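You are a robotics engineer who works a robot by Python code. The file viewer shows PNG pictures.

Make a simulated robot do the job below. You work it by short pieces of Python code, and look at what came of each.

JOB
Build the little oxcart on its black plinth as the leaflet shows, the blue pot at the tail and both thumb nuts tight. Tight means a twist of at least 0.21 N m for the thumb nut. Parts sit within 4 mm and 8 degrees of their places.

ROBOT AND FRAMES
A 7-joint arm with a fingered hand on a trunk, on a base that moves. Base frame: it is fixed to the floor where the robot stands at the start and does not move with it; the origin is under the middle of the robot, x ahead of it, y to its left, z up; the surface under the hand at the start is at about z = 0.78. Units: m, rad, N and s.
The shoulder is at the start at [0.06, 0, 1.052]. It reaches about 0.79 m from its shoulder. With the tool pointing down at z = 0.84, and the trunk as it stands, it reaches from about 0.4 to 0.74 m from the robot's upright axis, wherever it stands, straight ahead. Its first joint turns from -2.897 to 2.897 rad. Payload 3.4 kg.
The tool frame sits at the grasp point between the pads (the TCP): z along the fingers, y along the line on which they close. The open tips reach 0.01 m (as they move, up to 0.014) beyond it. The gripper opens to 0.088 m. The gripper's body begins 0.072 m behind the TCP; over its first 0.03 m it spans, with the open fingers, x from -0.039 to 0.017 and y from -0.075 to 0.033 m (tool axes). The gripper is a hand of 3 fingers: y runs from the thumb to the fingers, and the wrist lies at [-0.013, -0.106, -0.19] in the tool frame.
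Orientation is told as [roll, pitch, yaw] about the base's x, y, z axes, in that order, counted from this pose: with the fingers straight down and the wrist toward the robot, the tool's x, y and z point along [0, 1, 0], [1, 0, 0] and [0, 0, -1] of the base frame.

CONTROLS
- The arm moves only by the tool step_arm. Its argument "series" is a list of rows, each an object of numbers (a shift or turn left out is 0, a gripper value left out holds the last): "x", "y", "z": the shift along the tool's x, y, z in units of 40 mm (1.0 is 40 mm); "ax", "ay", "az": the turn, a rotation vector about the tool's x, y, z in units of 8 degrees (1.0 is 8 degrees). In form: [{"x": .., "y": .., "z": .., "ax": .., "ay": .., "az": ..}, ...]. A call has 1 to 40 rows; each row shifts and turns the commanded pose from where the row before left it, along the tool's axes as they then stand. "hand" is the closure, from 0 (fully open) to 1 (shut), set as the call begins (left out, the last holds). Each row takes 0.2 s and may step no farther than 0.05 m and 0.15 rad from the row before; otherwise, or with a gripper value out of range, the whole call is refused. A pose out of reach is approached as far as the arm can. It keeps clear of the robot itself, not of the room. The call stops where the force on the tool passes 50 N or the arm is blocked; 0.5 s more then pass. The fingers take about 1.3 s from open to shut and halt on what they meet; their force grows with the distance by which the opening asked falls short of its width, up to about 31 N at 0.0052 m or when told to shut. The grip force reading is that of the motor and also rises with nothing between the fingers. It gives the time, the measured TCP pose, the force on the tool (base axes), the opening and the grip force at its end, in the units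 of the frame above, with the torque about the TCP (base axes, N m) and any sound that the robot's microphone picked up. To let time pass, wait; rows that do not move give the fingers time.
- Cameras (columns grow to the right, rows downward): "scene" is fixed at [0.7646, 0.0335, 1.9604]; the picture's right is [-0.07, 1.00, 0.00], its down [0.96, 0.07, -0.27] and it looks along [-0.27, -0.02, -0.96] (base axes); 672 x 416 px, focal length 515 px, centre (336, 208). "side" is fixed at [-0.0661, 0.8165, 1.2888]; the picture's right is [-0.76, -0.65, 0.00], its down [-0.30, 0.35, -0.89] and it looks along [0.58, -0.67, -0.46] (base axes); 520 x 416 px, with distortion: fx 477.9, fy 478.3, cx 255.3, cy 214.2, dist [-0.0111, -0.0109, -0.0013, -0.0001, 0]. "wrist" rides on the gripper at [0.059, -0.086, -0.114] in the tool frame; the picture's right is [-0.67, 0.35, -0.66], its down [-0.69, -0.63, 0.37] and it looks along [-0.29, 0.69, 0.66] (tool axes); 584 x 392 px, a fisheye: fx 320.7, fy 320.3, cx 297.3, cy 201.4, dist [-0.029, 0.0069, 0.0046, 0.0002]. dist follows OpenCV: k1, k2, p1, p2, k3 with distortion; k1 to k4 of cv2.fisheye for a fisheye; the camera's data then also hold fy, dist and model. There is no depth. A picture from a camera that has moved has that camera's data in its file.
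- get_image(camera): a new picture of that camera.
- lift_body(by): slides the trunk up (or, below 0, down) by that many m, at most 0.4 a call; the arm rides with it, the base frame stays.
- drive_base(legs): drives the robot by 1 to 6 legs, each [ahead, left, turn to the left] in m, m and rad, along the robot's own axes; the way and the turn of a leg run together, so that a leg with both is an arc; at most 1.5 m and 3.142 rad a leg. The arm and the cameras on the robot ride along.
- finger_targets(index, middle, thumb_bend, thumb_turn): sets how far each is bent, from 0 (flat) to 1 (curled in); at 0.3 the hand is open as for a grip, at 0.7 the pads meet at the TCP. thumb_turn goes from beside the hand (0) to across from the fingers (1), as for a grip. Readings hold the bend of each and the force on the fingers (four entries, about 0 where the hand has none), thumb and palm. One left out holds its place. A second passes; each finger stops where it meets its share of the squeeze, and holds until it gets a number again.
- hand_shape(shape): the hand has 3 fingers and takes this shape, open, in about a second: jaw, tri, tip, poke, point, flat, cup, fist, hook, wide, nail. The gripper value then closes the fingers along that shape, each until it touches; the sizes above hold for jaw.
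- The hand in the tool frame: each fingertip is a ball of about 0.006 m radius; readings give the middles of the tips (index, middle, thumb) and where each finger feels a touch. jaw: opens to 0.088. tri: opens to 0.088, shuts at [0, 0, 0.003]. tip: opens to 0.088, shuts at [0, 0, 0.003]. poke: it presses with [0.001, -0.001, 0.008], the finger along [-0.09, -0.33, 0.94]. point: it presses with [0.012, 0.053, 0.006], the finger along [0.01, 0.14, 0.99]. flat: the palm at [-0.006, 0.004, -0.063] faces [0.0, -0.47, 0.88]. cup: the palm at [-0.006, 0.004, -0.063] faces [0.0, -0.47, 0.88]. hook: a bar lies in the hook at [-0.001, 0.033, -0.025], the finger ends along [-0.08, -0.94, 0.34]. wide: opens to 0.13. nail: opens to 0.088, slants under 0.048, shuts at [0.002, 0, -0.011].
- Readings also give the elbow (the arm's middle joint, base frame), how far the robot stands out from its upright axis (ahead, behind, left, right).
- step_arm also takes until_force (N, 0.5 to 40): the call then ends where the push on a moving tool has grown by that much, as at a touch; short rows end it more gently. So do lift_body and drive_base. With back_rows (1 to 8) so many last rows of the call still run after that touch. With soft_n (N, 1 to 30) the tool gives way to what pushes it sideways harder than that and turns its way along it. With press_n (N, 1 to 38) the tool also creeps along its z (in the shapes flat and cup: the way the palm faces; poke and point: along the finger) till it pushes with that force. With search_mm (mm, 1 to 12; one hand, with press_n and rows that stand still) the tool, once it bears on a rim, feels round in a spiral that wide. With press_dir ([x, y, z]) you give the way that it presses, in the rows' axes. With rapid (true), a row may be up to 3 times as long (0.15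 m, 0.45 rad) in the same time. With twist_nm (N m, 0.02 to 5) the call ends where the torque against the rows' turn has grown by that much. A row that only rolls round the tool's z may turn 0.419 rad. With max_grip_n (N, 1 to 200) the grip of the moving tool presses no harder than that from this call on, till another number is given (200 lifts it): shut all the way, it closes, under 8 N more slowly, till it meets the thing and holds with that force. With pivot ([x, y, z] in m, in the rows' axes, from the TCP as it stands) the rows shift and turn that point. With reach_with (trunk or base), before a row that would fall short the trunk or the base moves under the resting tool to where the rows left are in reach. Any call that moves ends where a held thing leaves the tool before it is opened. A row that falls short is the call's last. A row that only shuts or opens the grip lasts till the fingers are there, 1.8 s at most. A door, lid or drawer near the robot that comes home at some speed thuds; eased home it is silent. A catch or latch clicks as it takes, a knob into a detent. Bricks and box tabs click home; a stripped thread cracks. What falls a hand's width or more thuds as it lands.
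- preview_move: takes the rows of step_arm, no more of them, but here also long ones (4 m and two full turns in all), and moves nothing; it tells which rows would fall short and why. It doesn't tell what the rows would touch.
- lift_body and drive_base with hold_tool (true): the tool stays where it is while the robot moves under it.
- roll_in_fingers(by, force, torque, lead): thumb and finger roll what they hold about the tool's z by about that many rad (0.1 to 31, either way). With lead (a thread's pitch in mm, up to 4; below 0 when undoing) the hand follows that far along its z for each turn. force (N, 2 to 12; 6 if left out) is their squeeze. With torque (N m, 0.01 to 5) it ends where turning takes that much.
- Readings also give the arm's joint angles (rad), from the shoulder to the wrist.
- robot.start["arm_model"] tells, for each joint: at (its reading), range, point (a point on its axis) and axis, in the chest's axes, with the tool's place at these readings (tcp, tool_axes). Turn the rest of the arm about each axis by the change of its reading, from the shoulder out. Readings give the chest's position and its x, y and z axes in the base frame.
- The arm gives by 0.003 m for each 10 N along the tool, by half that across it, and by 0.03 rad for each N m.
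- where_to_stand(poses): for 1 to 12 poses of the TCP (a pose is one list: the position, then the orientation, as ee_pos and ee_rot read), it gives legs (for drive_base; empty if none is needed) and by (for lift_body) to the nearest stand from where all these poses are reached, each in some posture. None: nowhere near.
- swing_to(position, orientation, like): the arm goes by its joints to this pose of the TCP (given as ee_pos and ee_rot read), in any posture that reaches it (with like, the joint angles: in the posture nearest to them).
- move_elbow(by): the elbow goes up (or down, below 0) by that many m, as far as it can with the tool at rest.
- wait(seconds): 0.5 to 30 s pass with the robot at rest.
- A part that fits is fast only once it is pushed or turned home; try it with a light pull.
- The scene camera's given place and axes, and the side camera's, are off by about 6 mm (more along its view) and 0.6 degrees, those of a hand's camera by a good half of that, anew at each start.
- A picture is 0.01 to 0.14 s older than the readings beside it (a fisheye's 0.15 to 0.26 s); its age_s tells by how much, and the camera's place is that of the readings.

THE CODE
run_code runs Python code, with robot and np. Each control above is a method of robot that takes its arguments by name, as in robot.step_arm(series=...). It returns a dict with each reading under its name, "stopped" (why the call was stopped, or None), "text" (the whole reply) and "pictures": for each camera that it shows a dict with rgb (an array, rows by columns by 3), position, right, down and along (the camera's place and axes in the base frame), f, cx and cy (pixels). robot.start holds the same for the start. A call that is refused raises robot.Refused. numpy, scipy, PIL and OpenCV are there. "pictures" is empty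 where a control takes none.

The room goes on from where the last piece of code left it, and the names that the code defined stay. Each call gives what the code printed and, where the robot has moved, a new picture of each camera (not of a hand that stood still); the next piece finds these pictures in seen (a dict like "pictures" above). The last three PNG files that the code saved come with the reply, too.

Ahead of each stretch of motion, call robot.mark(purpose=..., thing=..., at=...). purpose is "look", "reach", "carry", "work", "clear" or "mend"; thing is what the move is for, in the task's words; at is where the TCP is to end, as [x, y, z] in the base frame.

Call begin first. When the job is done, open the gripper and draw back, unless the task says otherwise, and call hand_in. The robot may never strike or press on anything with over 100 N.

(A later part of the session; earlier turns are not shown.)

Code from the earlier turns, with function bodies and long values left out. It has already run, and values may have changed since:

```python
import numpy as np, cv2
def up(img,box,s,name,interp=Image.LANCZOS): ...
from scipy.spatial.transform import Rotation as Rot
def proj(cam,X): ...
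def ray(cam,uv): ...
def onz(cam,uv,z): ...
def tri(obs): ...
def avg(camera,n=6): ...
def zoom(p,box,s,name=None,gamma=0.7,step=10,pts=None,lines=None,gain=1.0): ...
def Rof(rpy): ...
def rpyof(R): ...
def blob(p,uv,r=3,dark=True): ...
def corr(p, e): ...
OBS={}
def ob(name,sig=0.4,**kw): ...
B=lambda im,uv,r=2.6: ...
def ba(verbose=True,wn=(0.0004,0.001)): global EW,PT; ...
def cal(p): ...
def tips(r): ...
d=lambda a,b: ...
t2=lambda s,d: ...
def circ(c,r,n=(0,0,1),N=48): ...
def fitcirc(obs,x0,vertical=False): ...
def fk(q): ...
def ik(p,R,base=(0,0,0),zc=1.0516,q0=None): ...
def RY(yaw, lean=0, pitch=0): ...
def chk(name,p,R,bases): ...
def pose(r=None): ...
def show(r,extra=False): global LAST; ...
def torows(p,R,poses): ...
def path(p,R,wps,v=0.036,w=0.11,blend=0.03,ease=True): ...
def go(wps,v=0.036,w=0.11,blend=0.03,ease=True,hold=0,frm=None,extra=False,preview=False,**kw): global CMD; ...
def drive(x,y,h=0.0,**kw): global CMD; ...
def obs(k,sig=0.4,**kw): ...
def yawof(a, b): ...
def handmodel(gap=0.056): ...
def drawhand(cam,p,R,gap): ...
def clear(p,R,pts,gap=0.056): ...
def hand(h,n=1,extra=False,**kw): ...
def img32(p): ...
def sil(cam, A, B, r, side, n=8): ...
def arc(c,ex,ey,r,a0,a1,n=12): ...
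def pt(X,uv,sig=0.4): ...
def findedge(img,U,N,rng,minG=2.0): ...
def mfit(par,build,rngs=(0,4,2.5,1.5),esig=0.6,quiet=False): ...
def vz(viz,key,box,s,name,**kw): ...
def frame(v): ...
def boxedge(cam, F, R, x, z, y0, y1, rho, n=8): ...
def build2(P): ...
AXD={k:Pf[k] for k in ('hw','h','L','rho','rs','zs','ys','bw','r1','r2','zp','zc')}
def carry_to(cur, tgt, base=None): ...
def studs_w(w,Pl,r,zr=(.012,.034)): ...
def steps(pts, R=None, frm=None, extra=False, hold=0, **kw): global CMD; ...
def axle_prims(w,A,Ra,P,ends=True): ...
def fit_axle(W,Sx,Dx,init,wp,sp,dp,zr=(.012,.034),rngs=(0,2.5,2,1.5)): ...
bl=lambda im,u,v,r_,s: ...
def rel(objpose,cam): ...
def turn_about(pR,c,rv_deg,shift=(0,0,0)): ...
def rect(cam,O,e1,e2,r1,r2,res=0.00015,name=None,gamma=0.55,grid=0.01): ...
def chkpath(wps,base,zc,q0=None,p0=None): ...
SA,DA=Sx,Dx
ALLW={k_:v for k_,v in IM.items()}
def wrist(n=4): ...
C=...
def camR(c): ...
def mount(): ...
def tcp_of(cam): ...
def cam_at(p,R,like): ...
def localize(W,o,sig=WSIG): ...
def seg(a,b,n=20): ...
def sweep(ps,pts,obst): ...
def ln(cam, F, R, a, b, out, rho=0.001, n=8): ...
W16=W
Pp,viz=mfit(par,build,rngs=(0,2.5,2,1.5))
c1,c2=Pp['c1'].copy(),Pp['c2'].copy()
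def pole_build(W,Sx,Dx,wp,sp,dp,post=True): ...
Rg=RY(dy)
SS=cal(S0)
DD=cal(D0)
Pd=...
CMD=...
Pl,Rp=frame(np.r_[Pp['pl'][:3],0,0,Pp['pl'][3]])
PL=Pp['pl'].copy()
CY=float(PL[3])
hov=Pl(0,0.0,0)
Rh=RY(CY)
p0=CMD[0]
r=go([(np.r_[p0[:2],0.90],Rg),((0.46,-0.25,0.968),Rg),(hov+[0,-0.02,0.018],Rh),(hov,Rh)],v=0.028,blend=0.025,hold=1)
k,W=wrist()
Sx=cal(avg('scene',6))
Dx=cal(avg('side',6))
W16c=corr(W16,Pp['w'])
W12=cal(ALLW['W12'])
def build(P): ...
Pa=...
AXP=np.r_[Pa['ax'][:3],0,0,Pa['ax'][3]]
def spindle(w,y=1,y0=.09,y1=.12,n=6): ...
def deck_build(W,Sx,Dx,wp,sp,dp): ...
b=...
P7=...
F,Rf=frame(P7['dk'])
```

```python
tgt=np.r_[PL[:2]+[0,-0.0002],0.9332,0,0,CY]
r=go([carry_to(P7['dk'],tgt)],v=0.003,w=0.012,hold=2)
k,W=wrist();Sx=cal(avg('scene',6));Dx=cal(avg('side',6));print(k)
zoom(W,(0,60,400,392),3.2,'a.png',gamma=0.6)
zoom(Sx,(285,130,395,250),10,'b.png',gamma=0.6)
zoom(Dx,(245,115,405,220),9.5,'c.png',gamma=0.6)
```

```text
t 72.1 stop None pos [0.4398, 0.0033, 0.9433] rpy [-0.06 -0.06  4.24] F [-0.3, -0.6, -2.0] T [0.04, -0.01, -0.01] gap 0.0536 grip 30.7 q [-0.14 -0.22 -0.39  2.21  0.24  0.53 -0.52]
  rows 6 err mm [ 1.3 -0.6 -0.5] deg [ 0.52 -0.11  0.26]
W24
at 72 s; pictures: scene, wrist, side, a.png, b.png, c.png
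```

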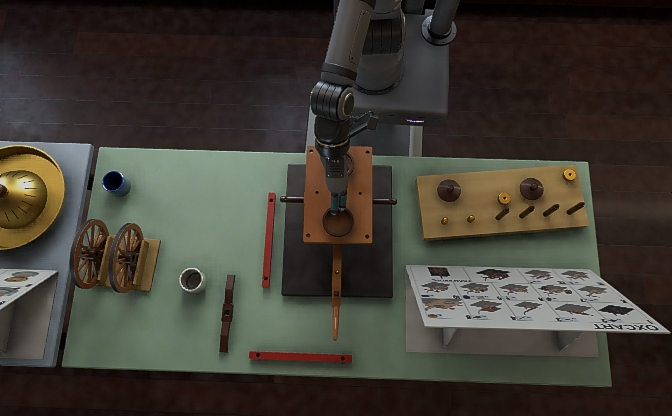

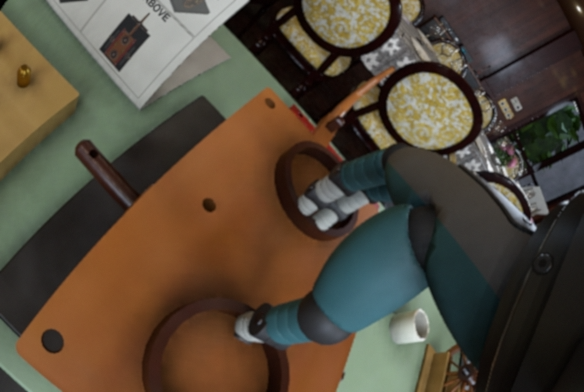

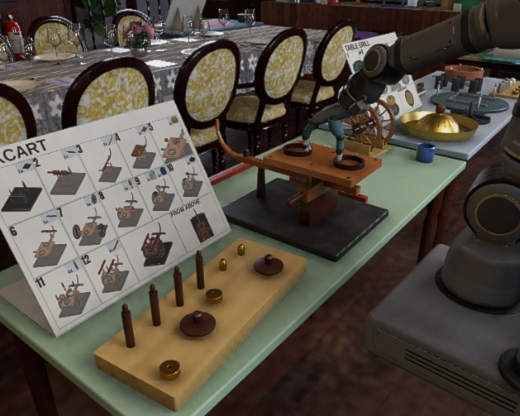

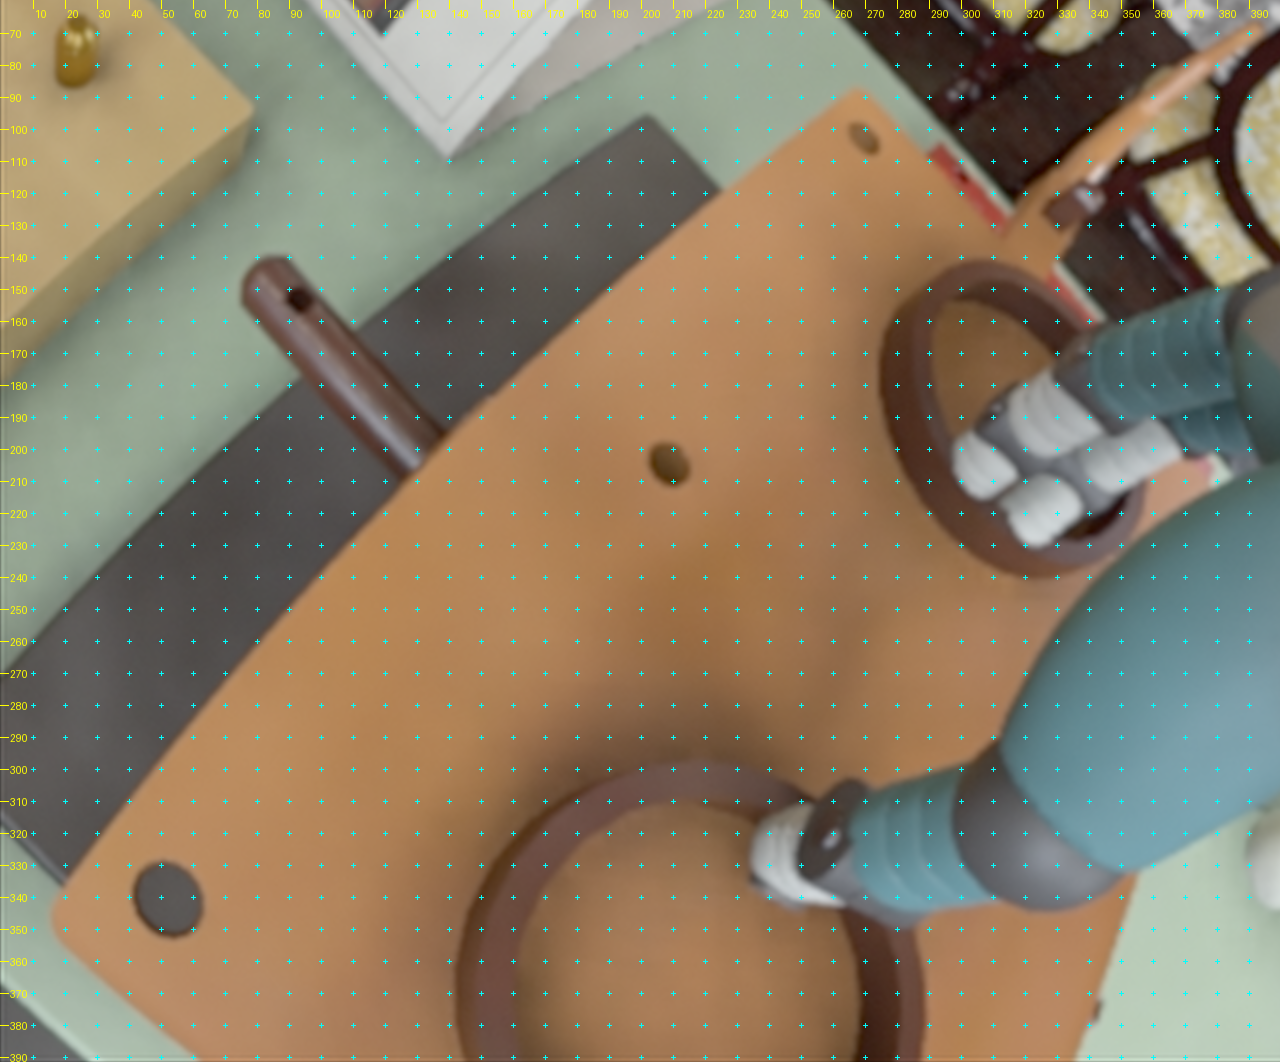

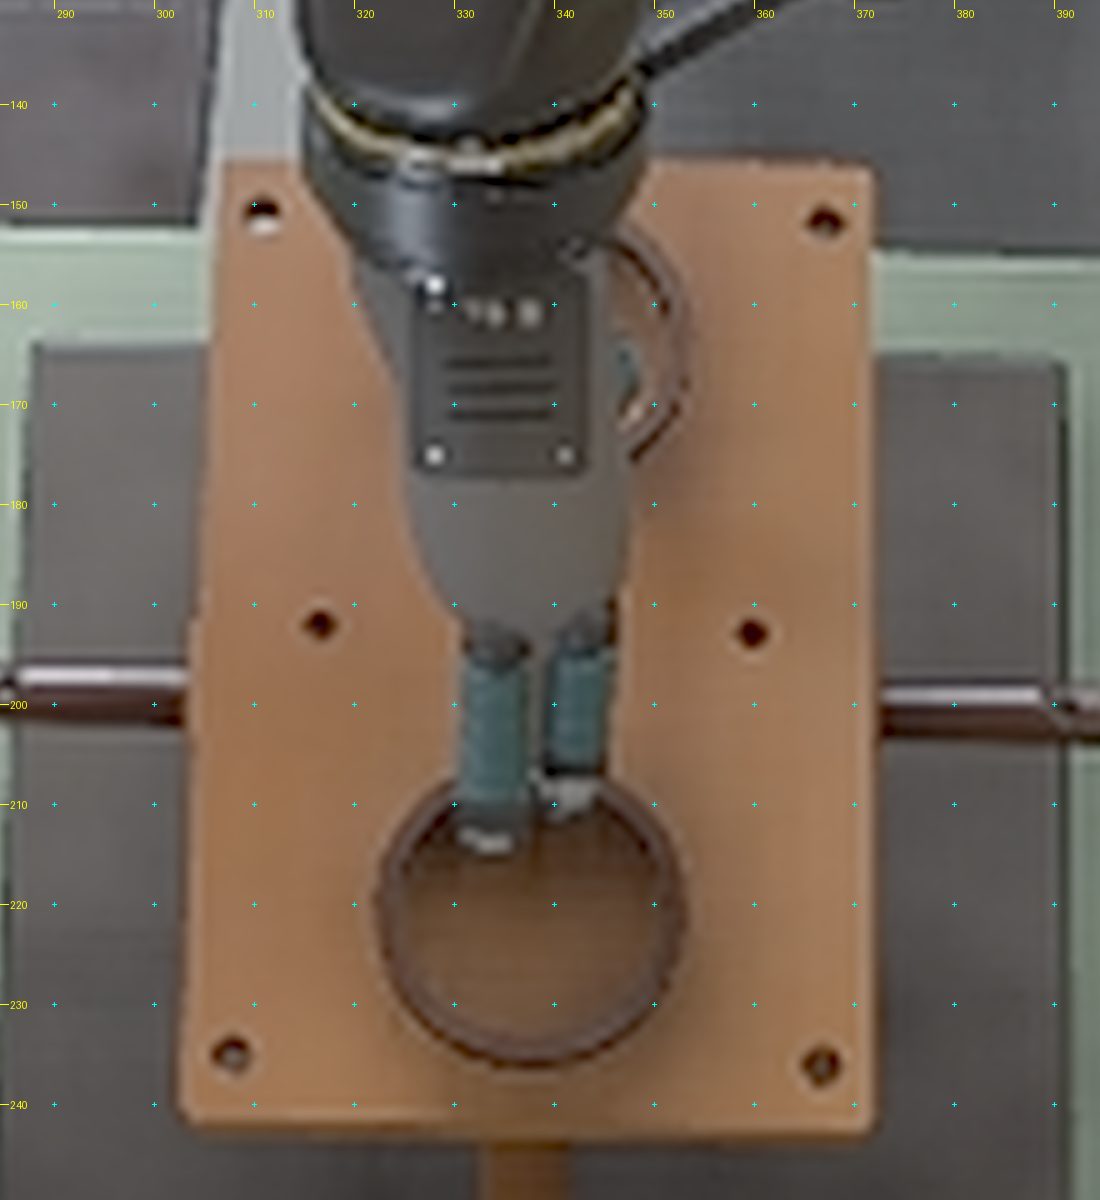

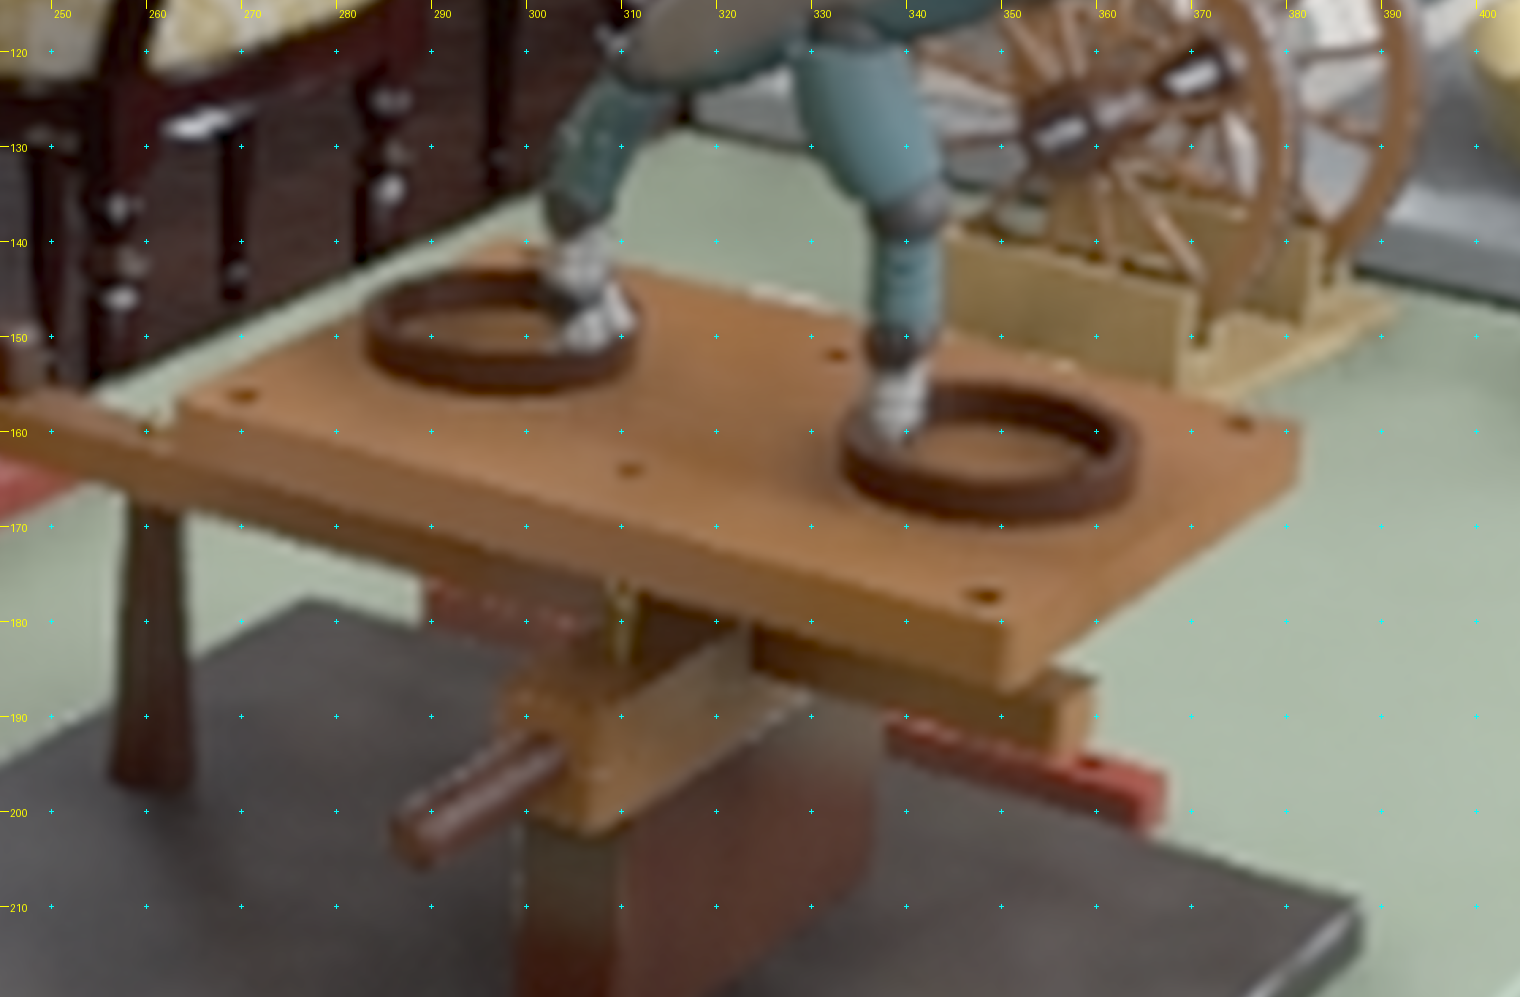

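```python
b=deck_build(W,Sx,Dx,{'2':bl(W,52.3,340.5,15,.5),'L':bl(W,209,204.7,10,.6),'4':bl(W,269.8,102.7,7.5,.6),'sp':(93.2,152.7,.7),'pl3':(202,95.2,1),'leaf':(139.8,109.5,1),'bd2':(79.3,93.3,1.5)},
  {'2':bl(Sx,367.2,151.6,3,.3),'3':(307.8,235,.3),'4':(366.7,236,.3),'L':bl(Sx,359.8,193,2.6,.25),'R':bl(Sx,316.5,192,2.6,.25),'1':(310.8,151,.5)},{'1':(375.1,159.1,.4),'2':(348,177.3,.4),'4':(270.2,156.3,.4),'L':(310.9,164,.4),'R':(332.7,152,.5)})
P8,viz=mfit(dict(w=(np.zeros(6),[.002]*3+[.003]*3),dk=(tgt,[.004,.004,.004,3,3,3])),b,rngs=(0,2.5,2,1.5))
F,Rf=frame(P8['dk']);es=[(F(0,y,-.0125)-Pl(0,y,.0566)) for y in (.045,-.045)];print(np.array(es)*1000)
e=np.mean(es,0);e[2]=0
if np.linalg.norm(e)<0.0012:
    p0=CMD[0]-0.7*e
    r=steps([p0-[0,0,z] for z in (0.001,0.002,0.003,0.0045,0.006,0.008)],until_force=3,hold=2)
    k,W=wrist()
    for im in (cal(ALLW['W24']),W): print(blob(im,(52.3,340.5),15),blob(im,(209,204.7),10),blob(im,(269.8,102.7),7.5))
```

```text
W [[0.2, -0.4], [0.4, -0.7], [-0.0, -0.6], [0.9, 1.3], [-0.5, 0.1], [-1.0, 0.2], [-0.2, 1.9], -0.11, -0.05, -0.01, -0.28, -0.15, -0.1, -0.32, -0.42, 0.09]
S [[-0.1, 0.1], [-0.1, 0.1], [-0.1, 0.2], [-0.1, -0.0], [-0.2, 0.1], [-0.1, -0.2], -0.03, 0.07, 0.05, -0.06]
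D [[-0.3, -0.0], [-0.2, -0.3], [-0.4, -0.3], [-0.2, -0.2], [-0.2, -0.4]]
  w [-0.0009 -0.0025  0.0003 -0.0009  0.0024  0.0028] +- [0.0004 0.0004 0.0003 0.002  0.0022 0.0019]
  dk [ 0.4411  0.004   0.9327  0.0349 -0.1448  3.1889] +- [0.0002 0.0002 0.0003 0.2456 0.1482 0.0968]
[[ 0.6826 -0.5477  1.859 ]
 [ 0.7755 -0.5425  1.8041]]
t 73.9 stop None pos [0.4391, 0.0051, 0.937] rpy [-0.06 -0.06  4.18] F [0.2, -0.2, -3.3] T [-0.02, 0.01, -0.03] gap 0.0537 grip 30.6 q [-0.14 -0.22 -0.4   2.23  0.25  0.51 -0.53]
  err mm [1.1 0.8 1.2] ff [20.7, 11.6, 0.0, 0.1, 30.1, 0.1] meanF [0.17, 0.22, -2.59]
(np.float64(51.82), np.float64(340.9)) (np.float64(208.35), np.float64(205.06)) (np.float64(269.87), np.float64(103.26))
(np.float64(52.49), np.float64(342.46)) (np.float64(208.45), np.float64(205.07)) (np.float64(269.48), np.float64(102.41))
at 74 s; pictures: scene, wrist, side
```

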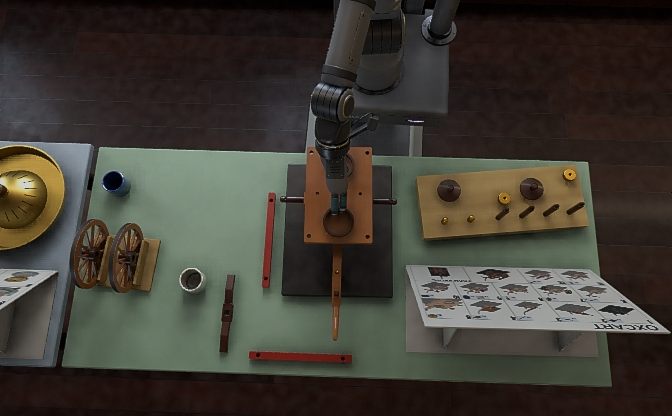

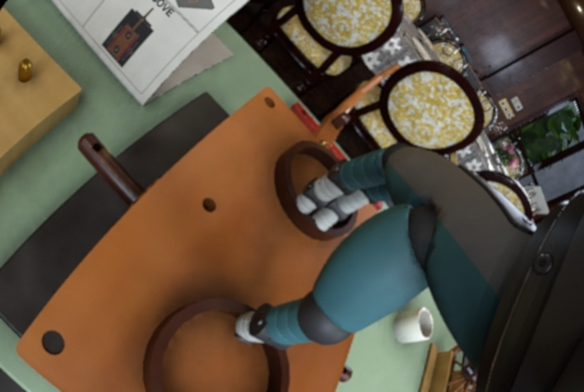

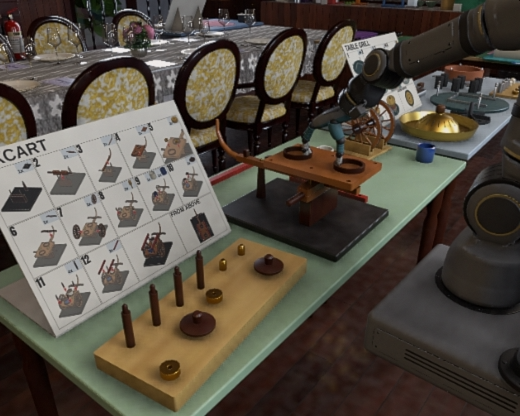

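```python
p0=CMD[0]
r=steps([p0-[0,0,z] for z in (0.004,0.008,0.012,0.015,0.018,0.020,0.0215,0.023,0.0245,0.026)],until_force=6,hold=2)
k,W=wrist();Dx=cal(avg('side',4))
zoom(W,(0,60,400,392),3.2,'a.png',gamma=0.6)
zoom(Dx,(245,115,405,220),9.5,'c.png',gamma=0.6)
```

```text
t 76.6 stop stopped in row 11: the force on the tool changed by as much as was asked; the commanded pose now lies on the row's line, as far along as the tool got pos [0.4393, 0.004, 0.9137] rpy [-0.06 -0.06  4.24] F [-1.3, 0.1, -0.9] T [-0.02, 0.02, -0.02] gap 0.0533 grip 31.6 q [-0.17 -0.18 -0.44  2.27  0.32  0.44 -0.61]
  err mm [ 1.3 -0.3  3.9] ff [20.4, 11.3, 0.0, 0.0, 30.6, 0.0] meanF None
at 77 s; pictures: scene, wrist, side, a.png, c.png
```

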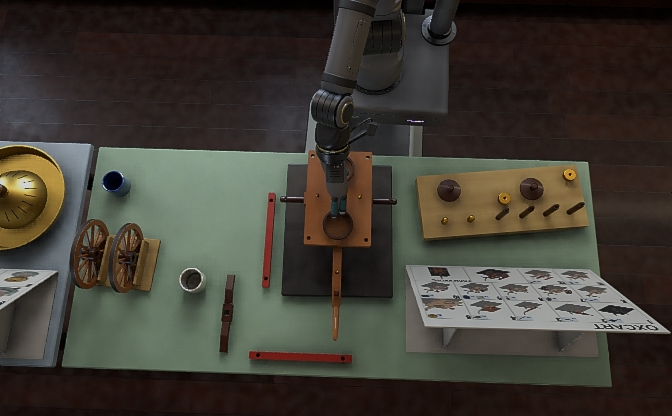

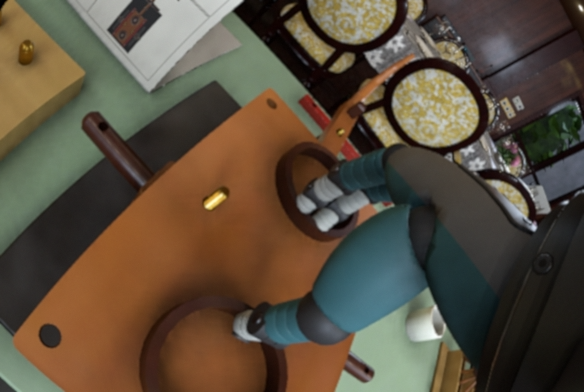

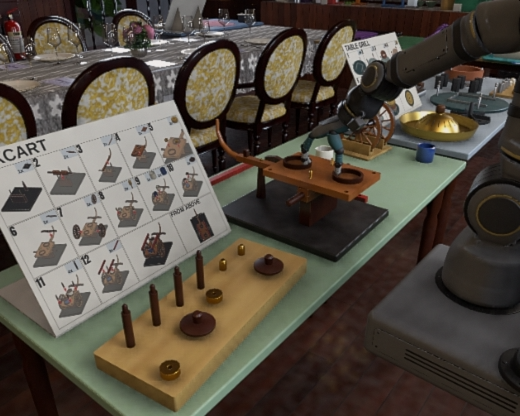

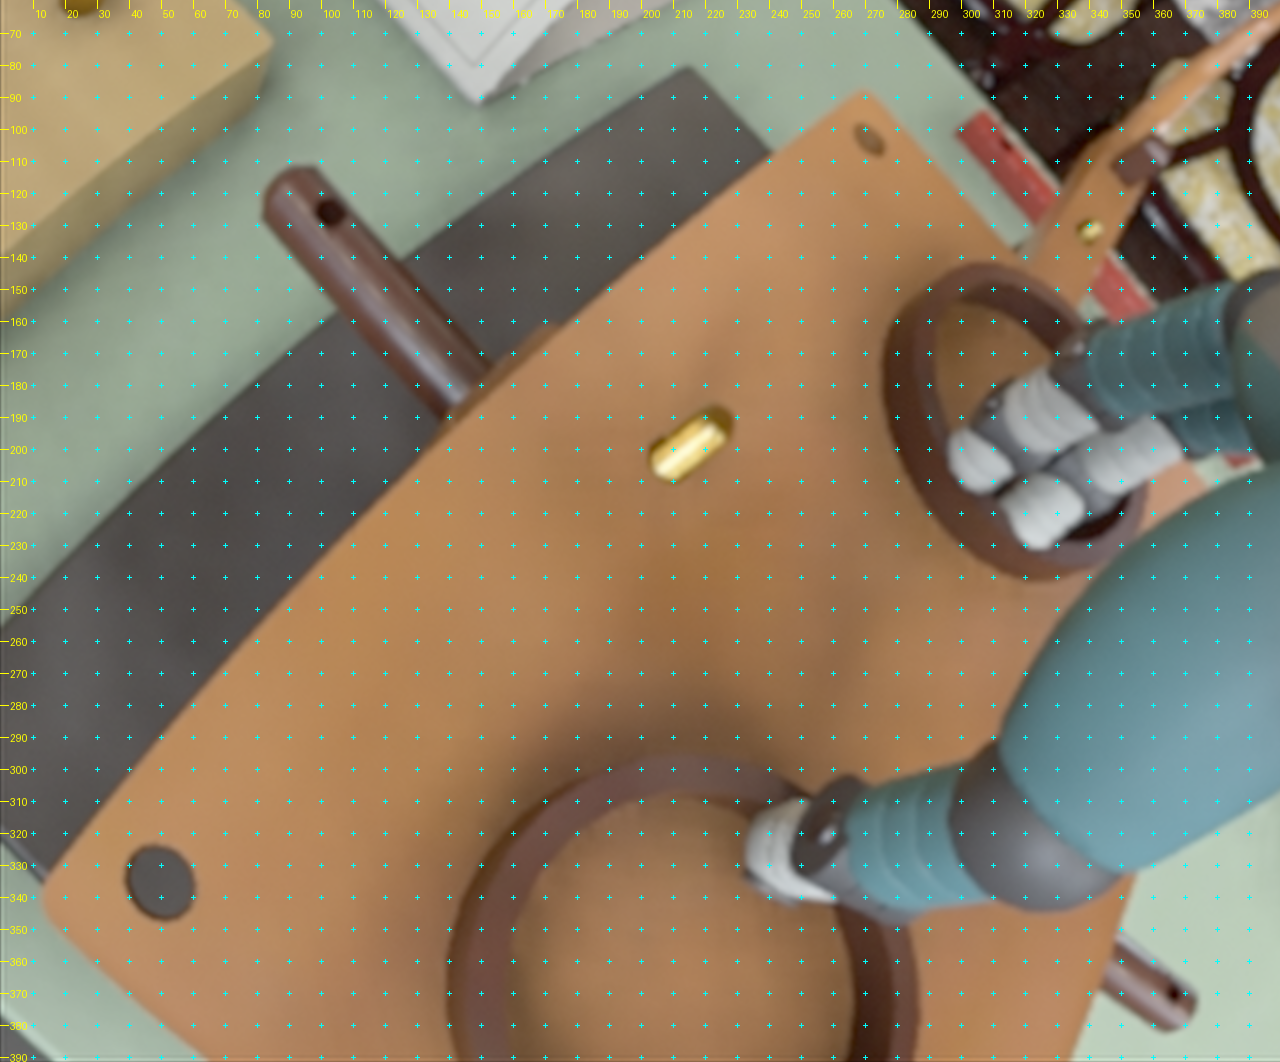

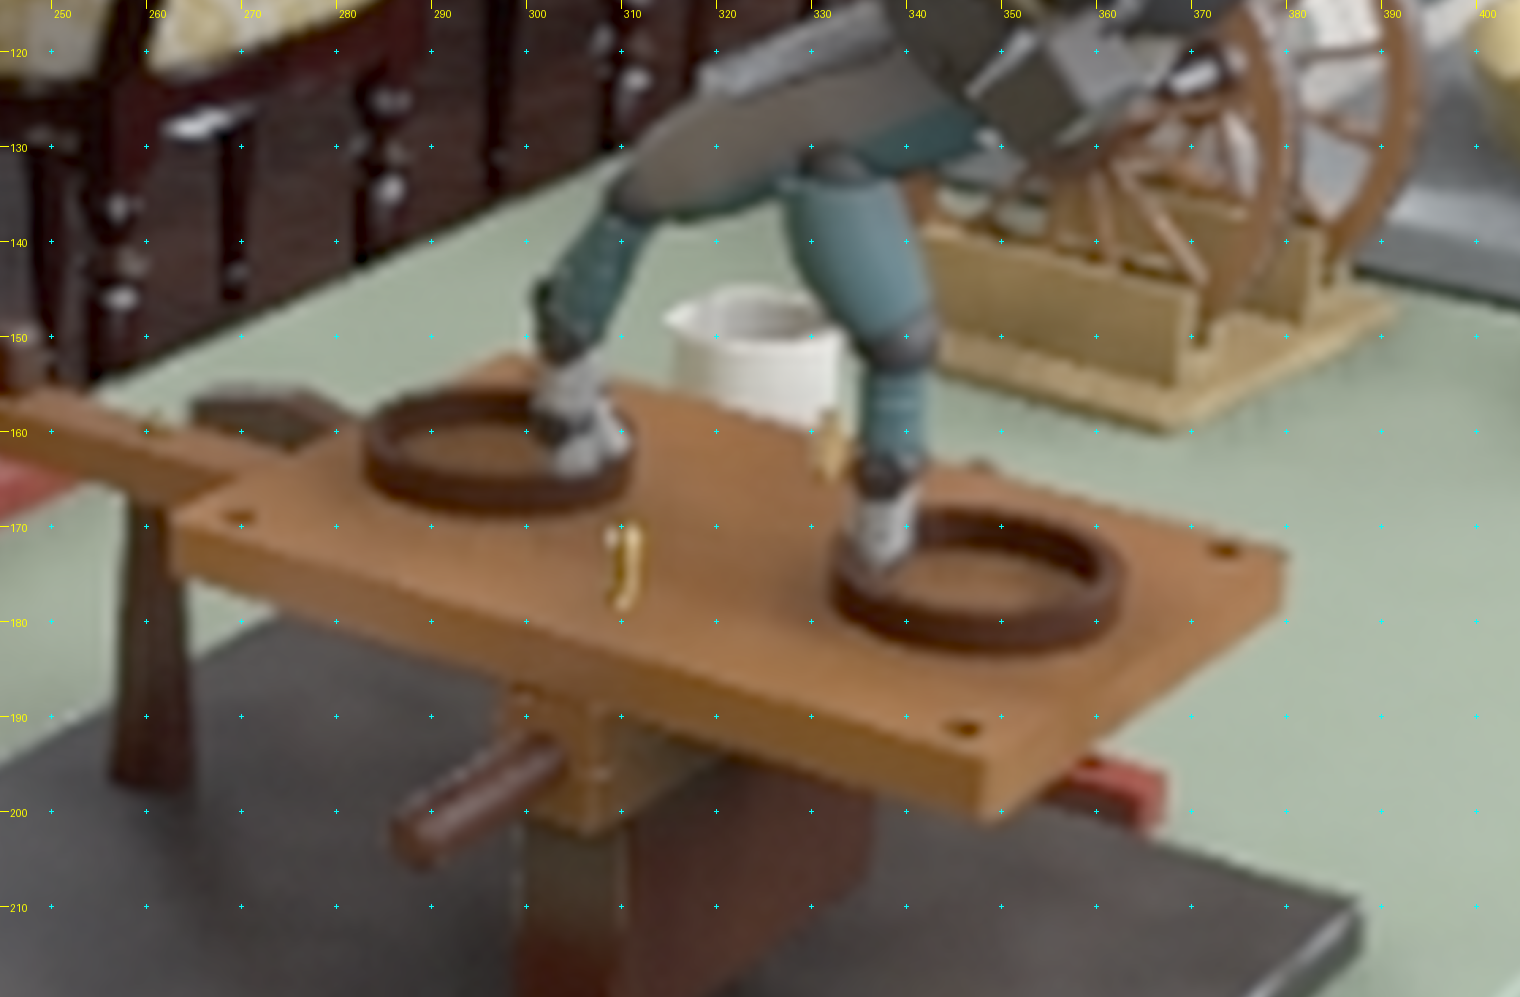

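```python
CMD=None;p,R=pose()
robot.mark(purpose='clear',thing='deck',at=[0.44,0.005,0.96])
r=hand(0.03)
n1=PT['nut1'];robot.mark(purpose='reach',thing='thumb nut',at=[float(n1[0]),float(n1[1]),0.818])
Rg=RY(97)
wps=[(p+[0,0,0.05],R),((0.41,0.22,0.965),RY(50)),((n1[0]-0.004,n1[1]-0.004,0.93),Rg),((n1[0]-0.004,n1[1]-0.004,0.905),Rg)]
r=go(wps,v=0.035,w=0.12,blend=0.025)
r=show(robot.hand_shape(shape='tip'),True)
k,W=wrist();Dx=cal(avg('side',4));print(k)
zoom(W,(0,0,480,392),3.2,'a.png',gamma=0.6,pts=proj(W,[PT[n] for n in PT]))
zoom(Dx,(120,160,290,330),7,'c.png',gamma=0.6)
```

```text
t 78.2 stop None pos [0.4394, 0.0034, 0.9147] rpy [-0.06 -0.06  4.24] F [-0.3, 0.1, 0.7] T [0.02, 0.0, 0.0] gap 0.0788 grip 0.1 q [-0.17 -0.18 -0.44  2.27  0.32  0.44 -0.61]
t 82.1 stop None pos [0.3873, 0.3814, 0.9037] rpy [-0.23  0.11 96.83] F [0.0, 0.2, -0.2] T [0.0, -0.01, 0.0] gap 0.0783 grip 0.1 q [-0.66  0.31 -0.11  1.75  0.79  0.94 -1.58]
  rows 17 err mm [ 0.8  2.3 -1.3] deg [-0.09 -0.24 -0.17]
t 83.0 stop None pos [0.3872, 0.3814, 0.9038] rpy [-0.23  0.06 96.83] F [-0.1, 0.7, -0.1] T [0.0, 0.04, 0.03] gap 0.0821 grip 0.0 q [-0.65  0.3  -0.11  1.75  0.79  0.94 -1.58]
time_s: 83.0
ee_pos: [0.3872, 0.3814, 0.9038]
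ee_rot: [-0.004, 0.001, 1.69]
contact_force: [-0.1, 0.7, -0.1]
torque: [0.0, 0.04, 0.03]
finger_gap: 0.0821
grip_force: 0.0
shape: tip
bend: [0.3, 0.9, 0.34, 0.97]
finger forces: [0.0, 0.1, 0.1, 0.0, 0.1, 0.0]
fingertips: [[0.0001, 0.0491, 0.0023], [-0.0066, -0.0027, -0.036], [-0.0003, -0.05, 0.001]]
joint angles: [-0.654, 0.305, -0.113, 1.754, 0.789, 0.941, -1.576]
elbow: [0.1625, 0.1272, 1.2123]
trunk travel left (down, up): [-0.444, 0.146]
robot x, y, heading: [0.0126, 0.0653, -0.001]
stands out: [0.444, 0.262, 0.373, 0.268]
chest position: [0.0099, 0.0657, 0.9715]
chest axes: [[1.0, -0.0018, 0.0003], [0.0018, 1.0, -0.0009], [-0.0003, 0.0009, 1.0]]
W27
at 83 s; pictures: scene, wrist, side, a.png, c.png
```

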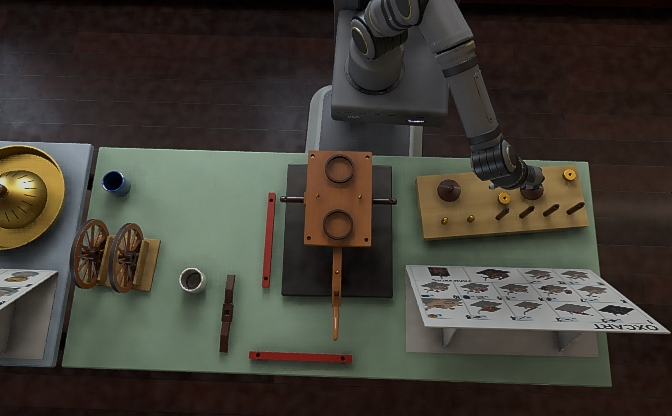

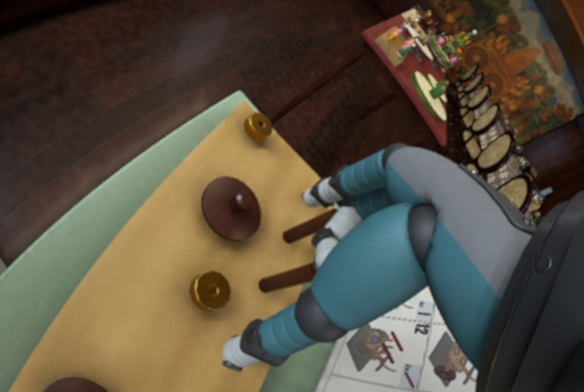

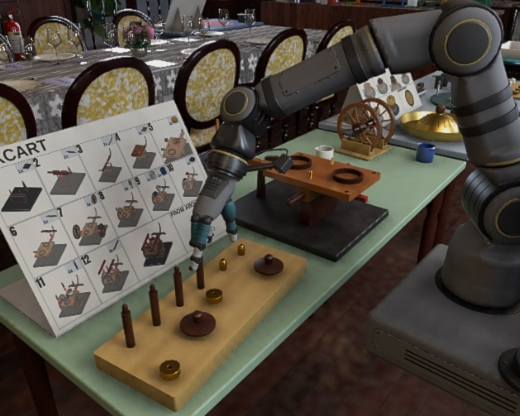

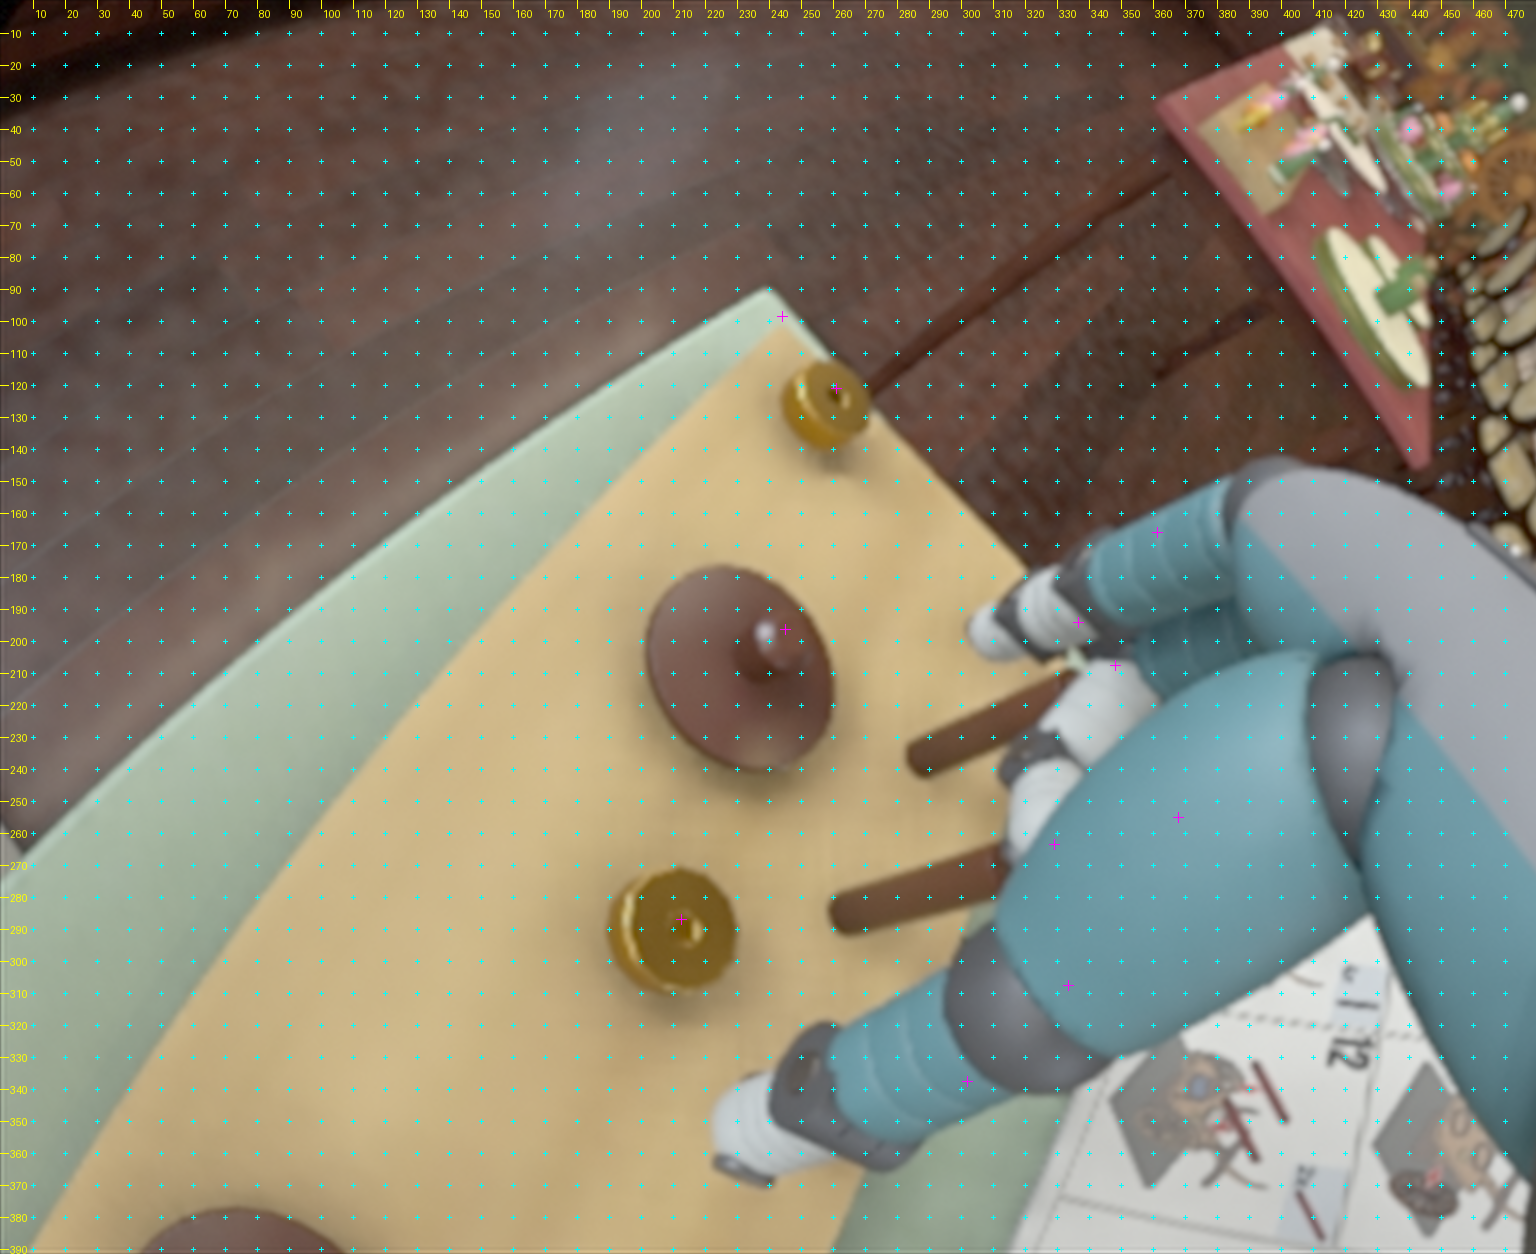

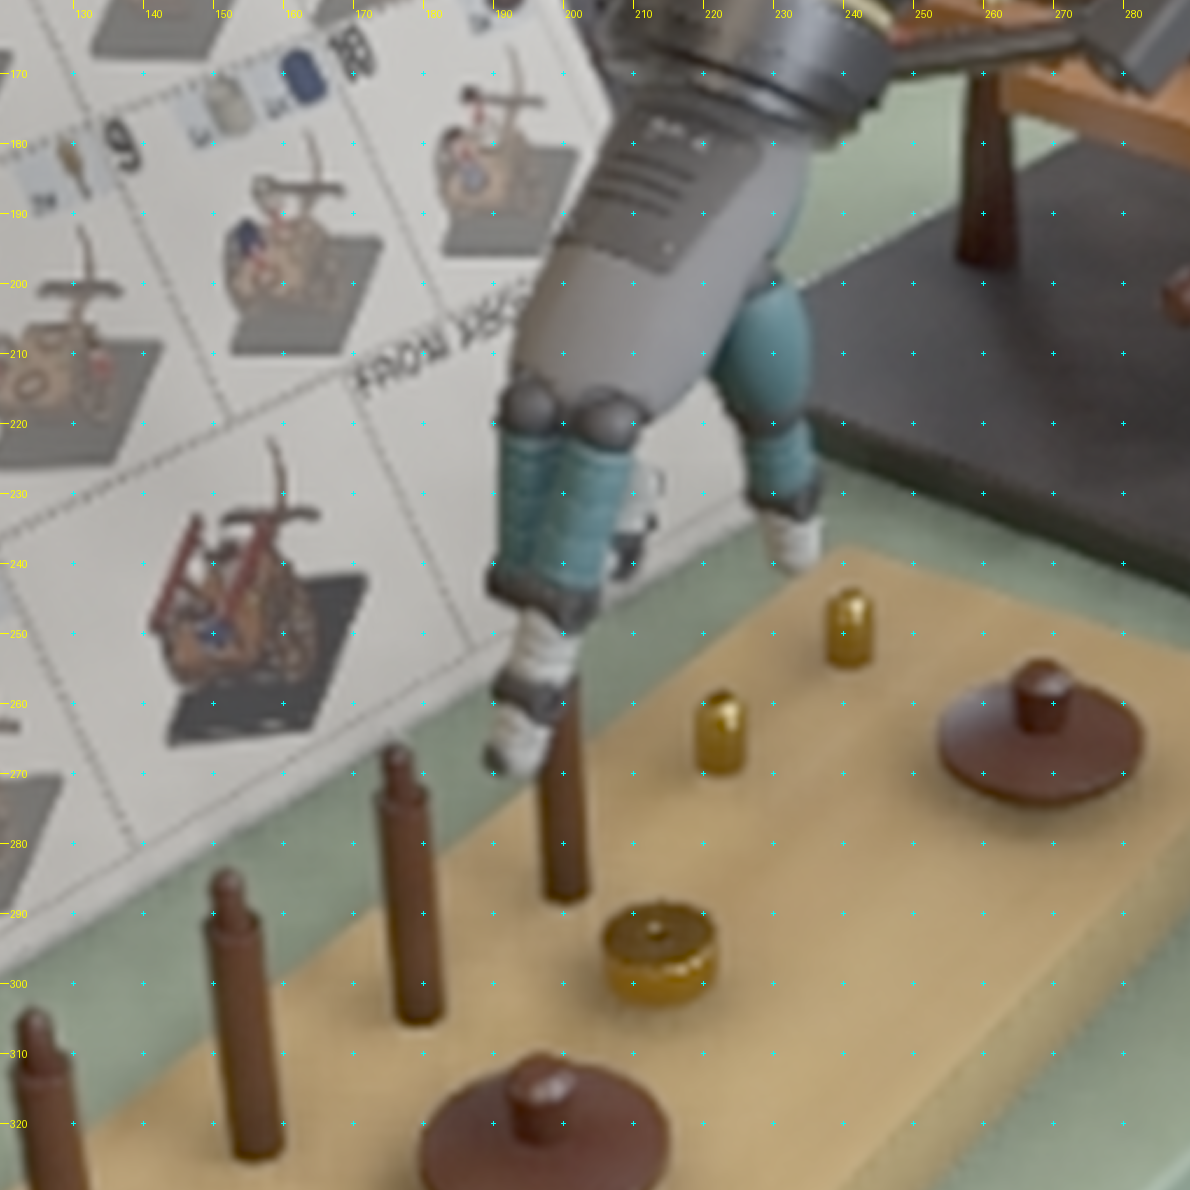

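```python
W27=W;EX,EY,EZ=np.eye(3)
def cyl_prims(cam,top,r,h,R=np.eye(3),near=True,far=True,sides=True,span=70,n=9):
    # a cylinder seen from above: far arc of the top, near arc of the bottom, both sides
    top=np.array(top,float);v=R.T@(cam['position']-top);a=np.degrees(np.arctan2(v[1],v[0]));bot=top-h*R[:,2];o=[]
    if far: o.append(arc(top,R[:,0],R[:,1],r,a+180-span,a+180+span,n))
    if near: o.append(arc(bot,R[:,0],R[:,1],r,a-span,a+span,n))
    if sides: o+=[sil(cam,top-.2*h*R[:,2],bot+.2*h*R[:,2],r,s,3) for s in (1,-1)]
    return o
W13c=C['W13']
def build(P):
    w=corr(W27,P['w']);n1=P['n1'];n2=P['n2'];r_,h=P['r'],P['h']
    pw=[pt(n1,(213,289.8),.7),pt(n2,(261,124),.7),pt(PT['lid2t'],(245,199.5),1.5),pt(PT['bd4'],(244,100.5),1.2)]+cyl_prims(w,n1,r_,h,sides=False)+cyl_prims(w,n2,r_,h,sides=False,far=False)
    return [('W',w,pw),('D',DD,[pt(n1,(213.8,292.7),.4),pt(n2,(169.1,366.6),.4)]+cyl_prims(DD,n1,r_,h)+cyl_prims(DD,n2,r_,h)),('S',SS,[pt(n1,OBS['nut1']['S'][0],.3),pt(n2,OBS['nut2']['S'][0],.3)]),('W13',W13c,[pt(n1,(127.8,256.3),.7)]+cyl_prims(W13c,n1,r_,h,sides=False))]
Pn,viz=mfit(dict(w=([-.001,-.002,0,0,0,0],[.002]*3+[.003]*3),n1=(PT['nut1'],.001),n2=(PT['nut2'],.001),r=(.014,.001),h=(.012,.002)),build,rngs=(0,3,2,1.5))
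vz(viz,'W',(170,90,290,325),5,'a.png');vz(viz,'D',(150,280,235,390),10,'b.png')
p,R=tcp_of(corr(W27,Pn['w']));print('tcp',p,np.degrees(rpyof(R)),'vs cmd',(p-CMD[0])*1000)
```

```text
W [[0.1, -0.1], [0.1, -0.9], [0.6, -0.6], [0.4, -0.0], 0.1, 0.09, -0.06]
D [[-0.1, 0.2], [0.1, 0.1], -0.21, 0.05, -0.01, -0.27, -0.06, -0.05, 0.01, 0.08]
S [[-0.0, 0.2], [0.0, 0.1]]
W13 [[-0.3, 0.3], 0.05, -0.2]
  w [-0.0006 -0.0018 -0.0003  0.0002  0.0009  0.0009] +- [0.0007 0.0008 0.0009 0.0026 0.0026 0.0023]
  n1 [0.3904 0.3831 0.822 ] +- [0.0002 0.0002 0.0004]
  n2 [0.3212 0.5355 0.8221] +- [0.0003 0.0002 0.0004]
  r 0.0133 +- 0.0001
  h 0.0113 +- 0.0004
tcp [0.3862 0.3823 0.9035] [-0.3836  0.0947 96.6817] vs cmd [-0.338   3.1974 -1.5284]
at 83 s; pictures: a.png, b.png
```

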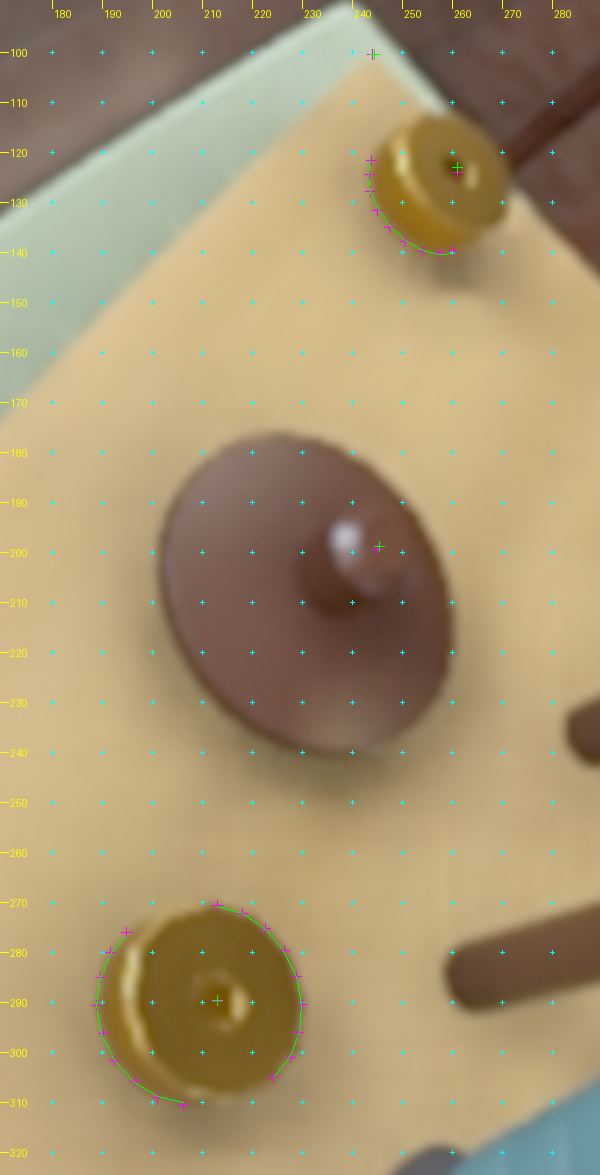

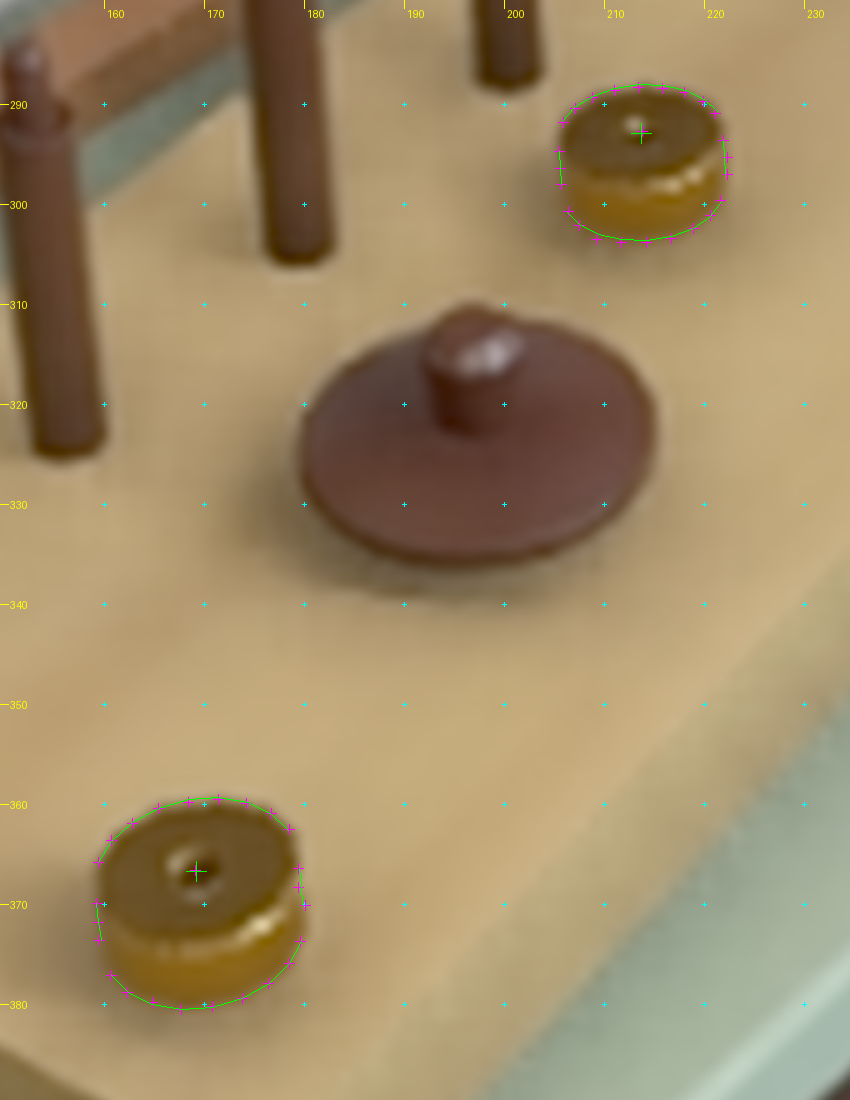

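```python
NR,NH=Pn['r'],Pn['h'];off=p-CMD[0]
g=np.r_[Pn['n1'][:2],0.8185]-off
r=go([(g+[0,0,0.05],Rg),(g,Rg)],hand=0.5,v=0.02,blend=0.015,hold=1)
k,W=wrist();print(k,r['fingertips'])
def nut_in_tool(W,init,holeuv=None,prims=None,quiet=False,rngs=(0,4,2.5,1.5)):
    # nut top centre in the tool frame, from the wrist picture alone
    c=cam_at(np.zeros(3),np.eye(3),W)
    def build(P):
        Rn=Rot.from_euler('xy',P['t'],degrees=True).as_matrix()@np.diag([1,-1,-1.])
        return [('W',c,([pt(P['c'],holeuv,.6)] if holeuv is not None else [])+prims(c,P['c'],Rn))]
    return mfit(dict(c=(init,[.002,.002,.002]),t=([0,0],3.0)),build,rngs=rngs,quiet=quiet)
zoom(W,(200,180,380,350),8,'a.png',gamma=0.6,pts=proj(cam_at(np.zeros(3),np.eye(3),W),[(0,0,-0.0035)]))
```

```text
t 84.7 stop None pos [0.3918, 0.3814, 0.819] rpy [-0.17  0.11 96.94] F [-0.3, 1.0, 0.5] T [-0.05, -0.04, 0.0] gap 0.0431 grip 0.1 q [-0.63  0.48 -0.1   1.82  0.95  0.8  -1.81]
  rows 7 err mm [ 1.   1.5 -1. ] deg [-0.09 -0.18 -0.06]
W28 [[-0.0003, 0.0272, 0.0024], [-0.0066, -0.0034, -0.0388], [0.0, -0.0284, 0.0026]]
at 85 s; pictures: scene, wrist, side, a.png
```

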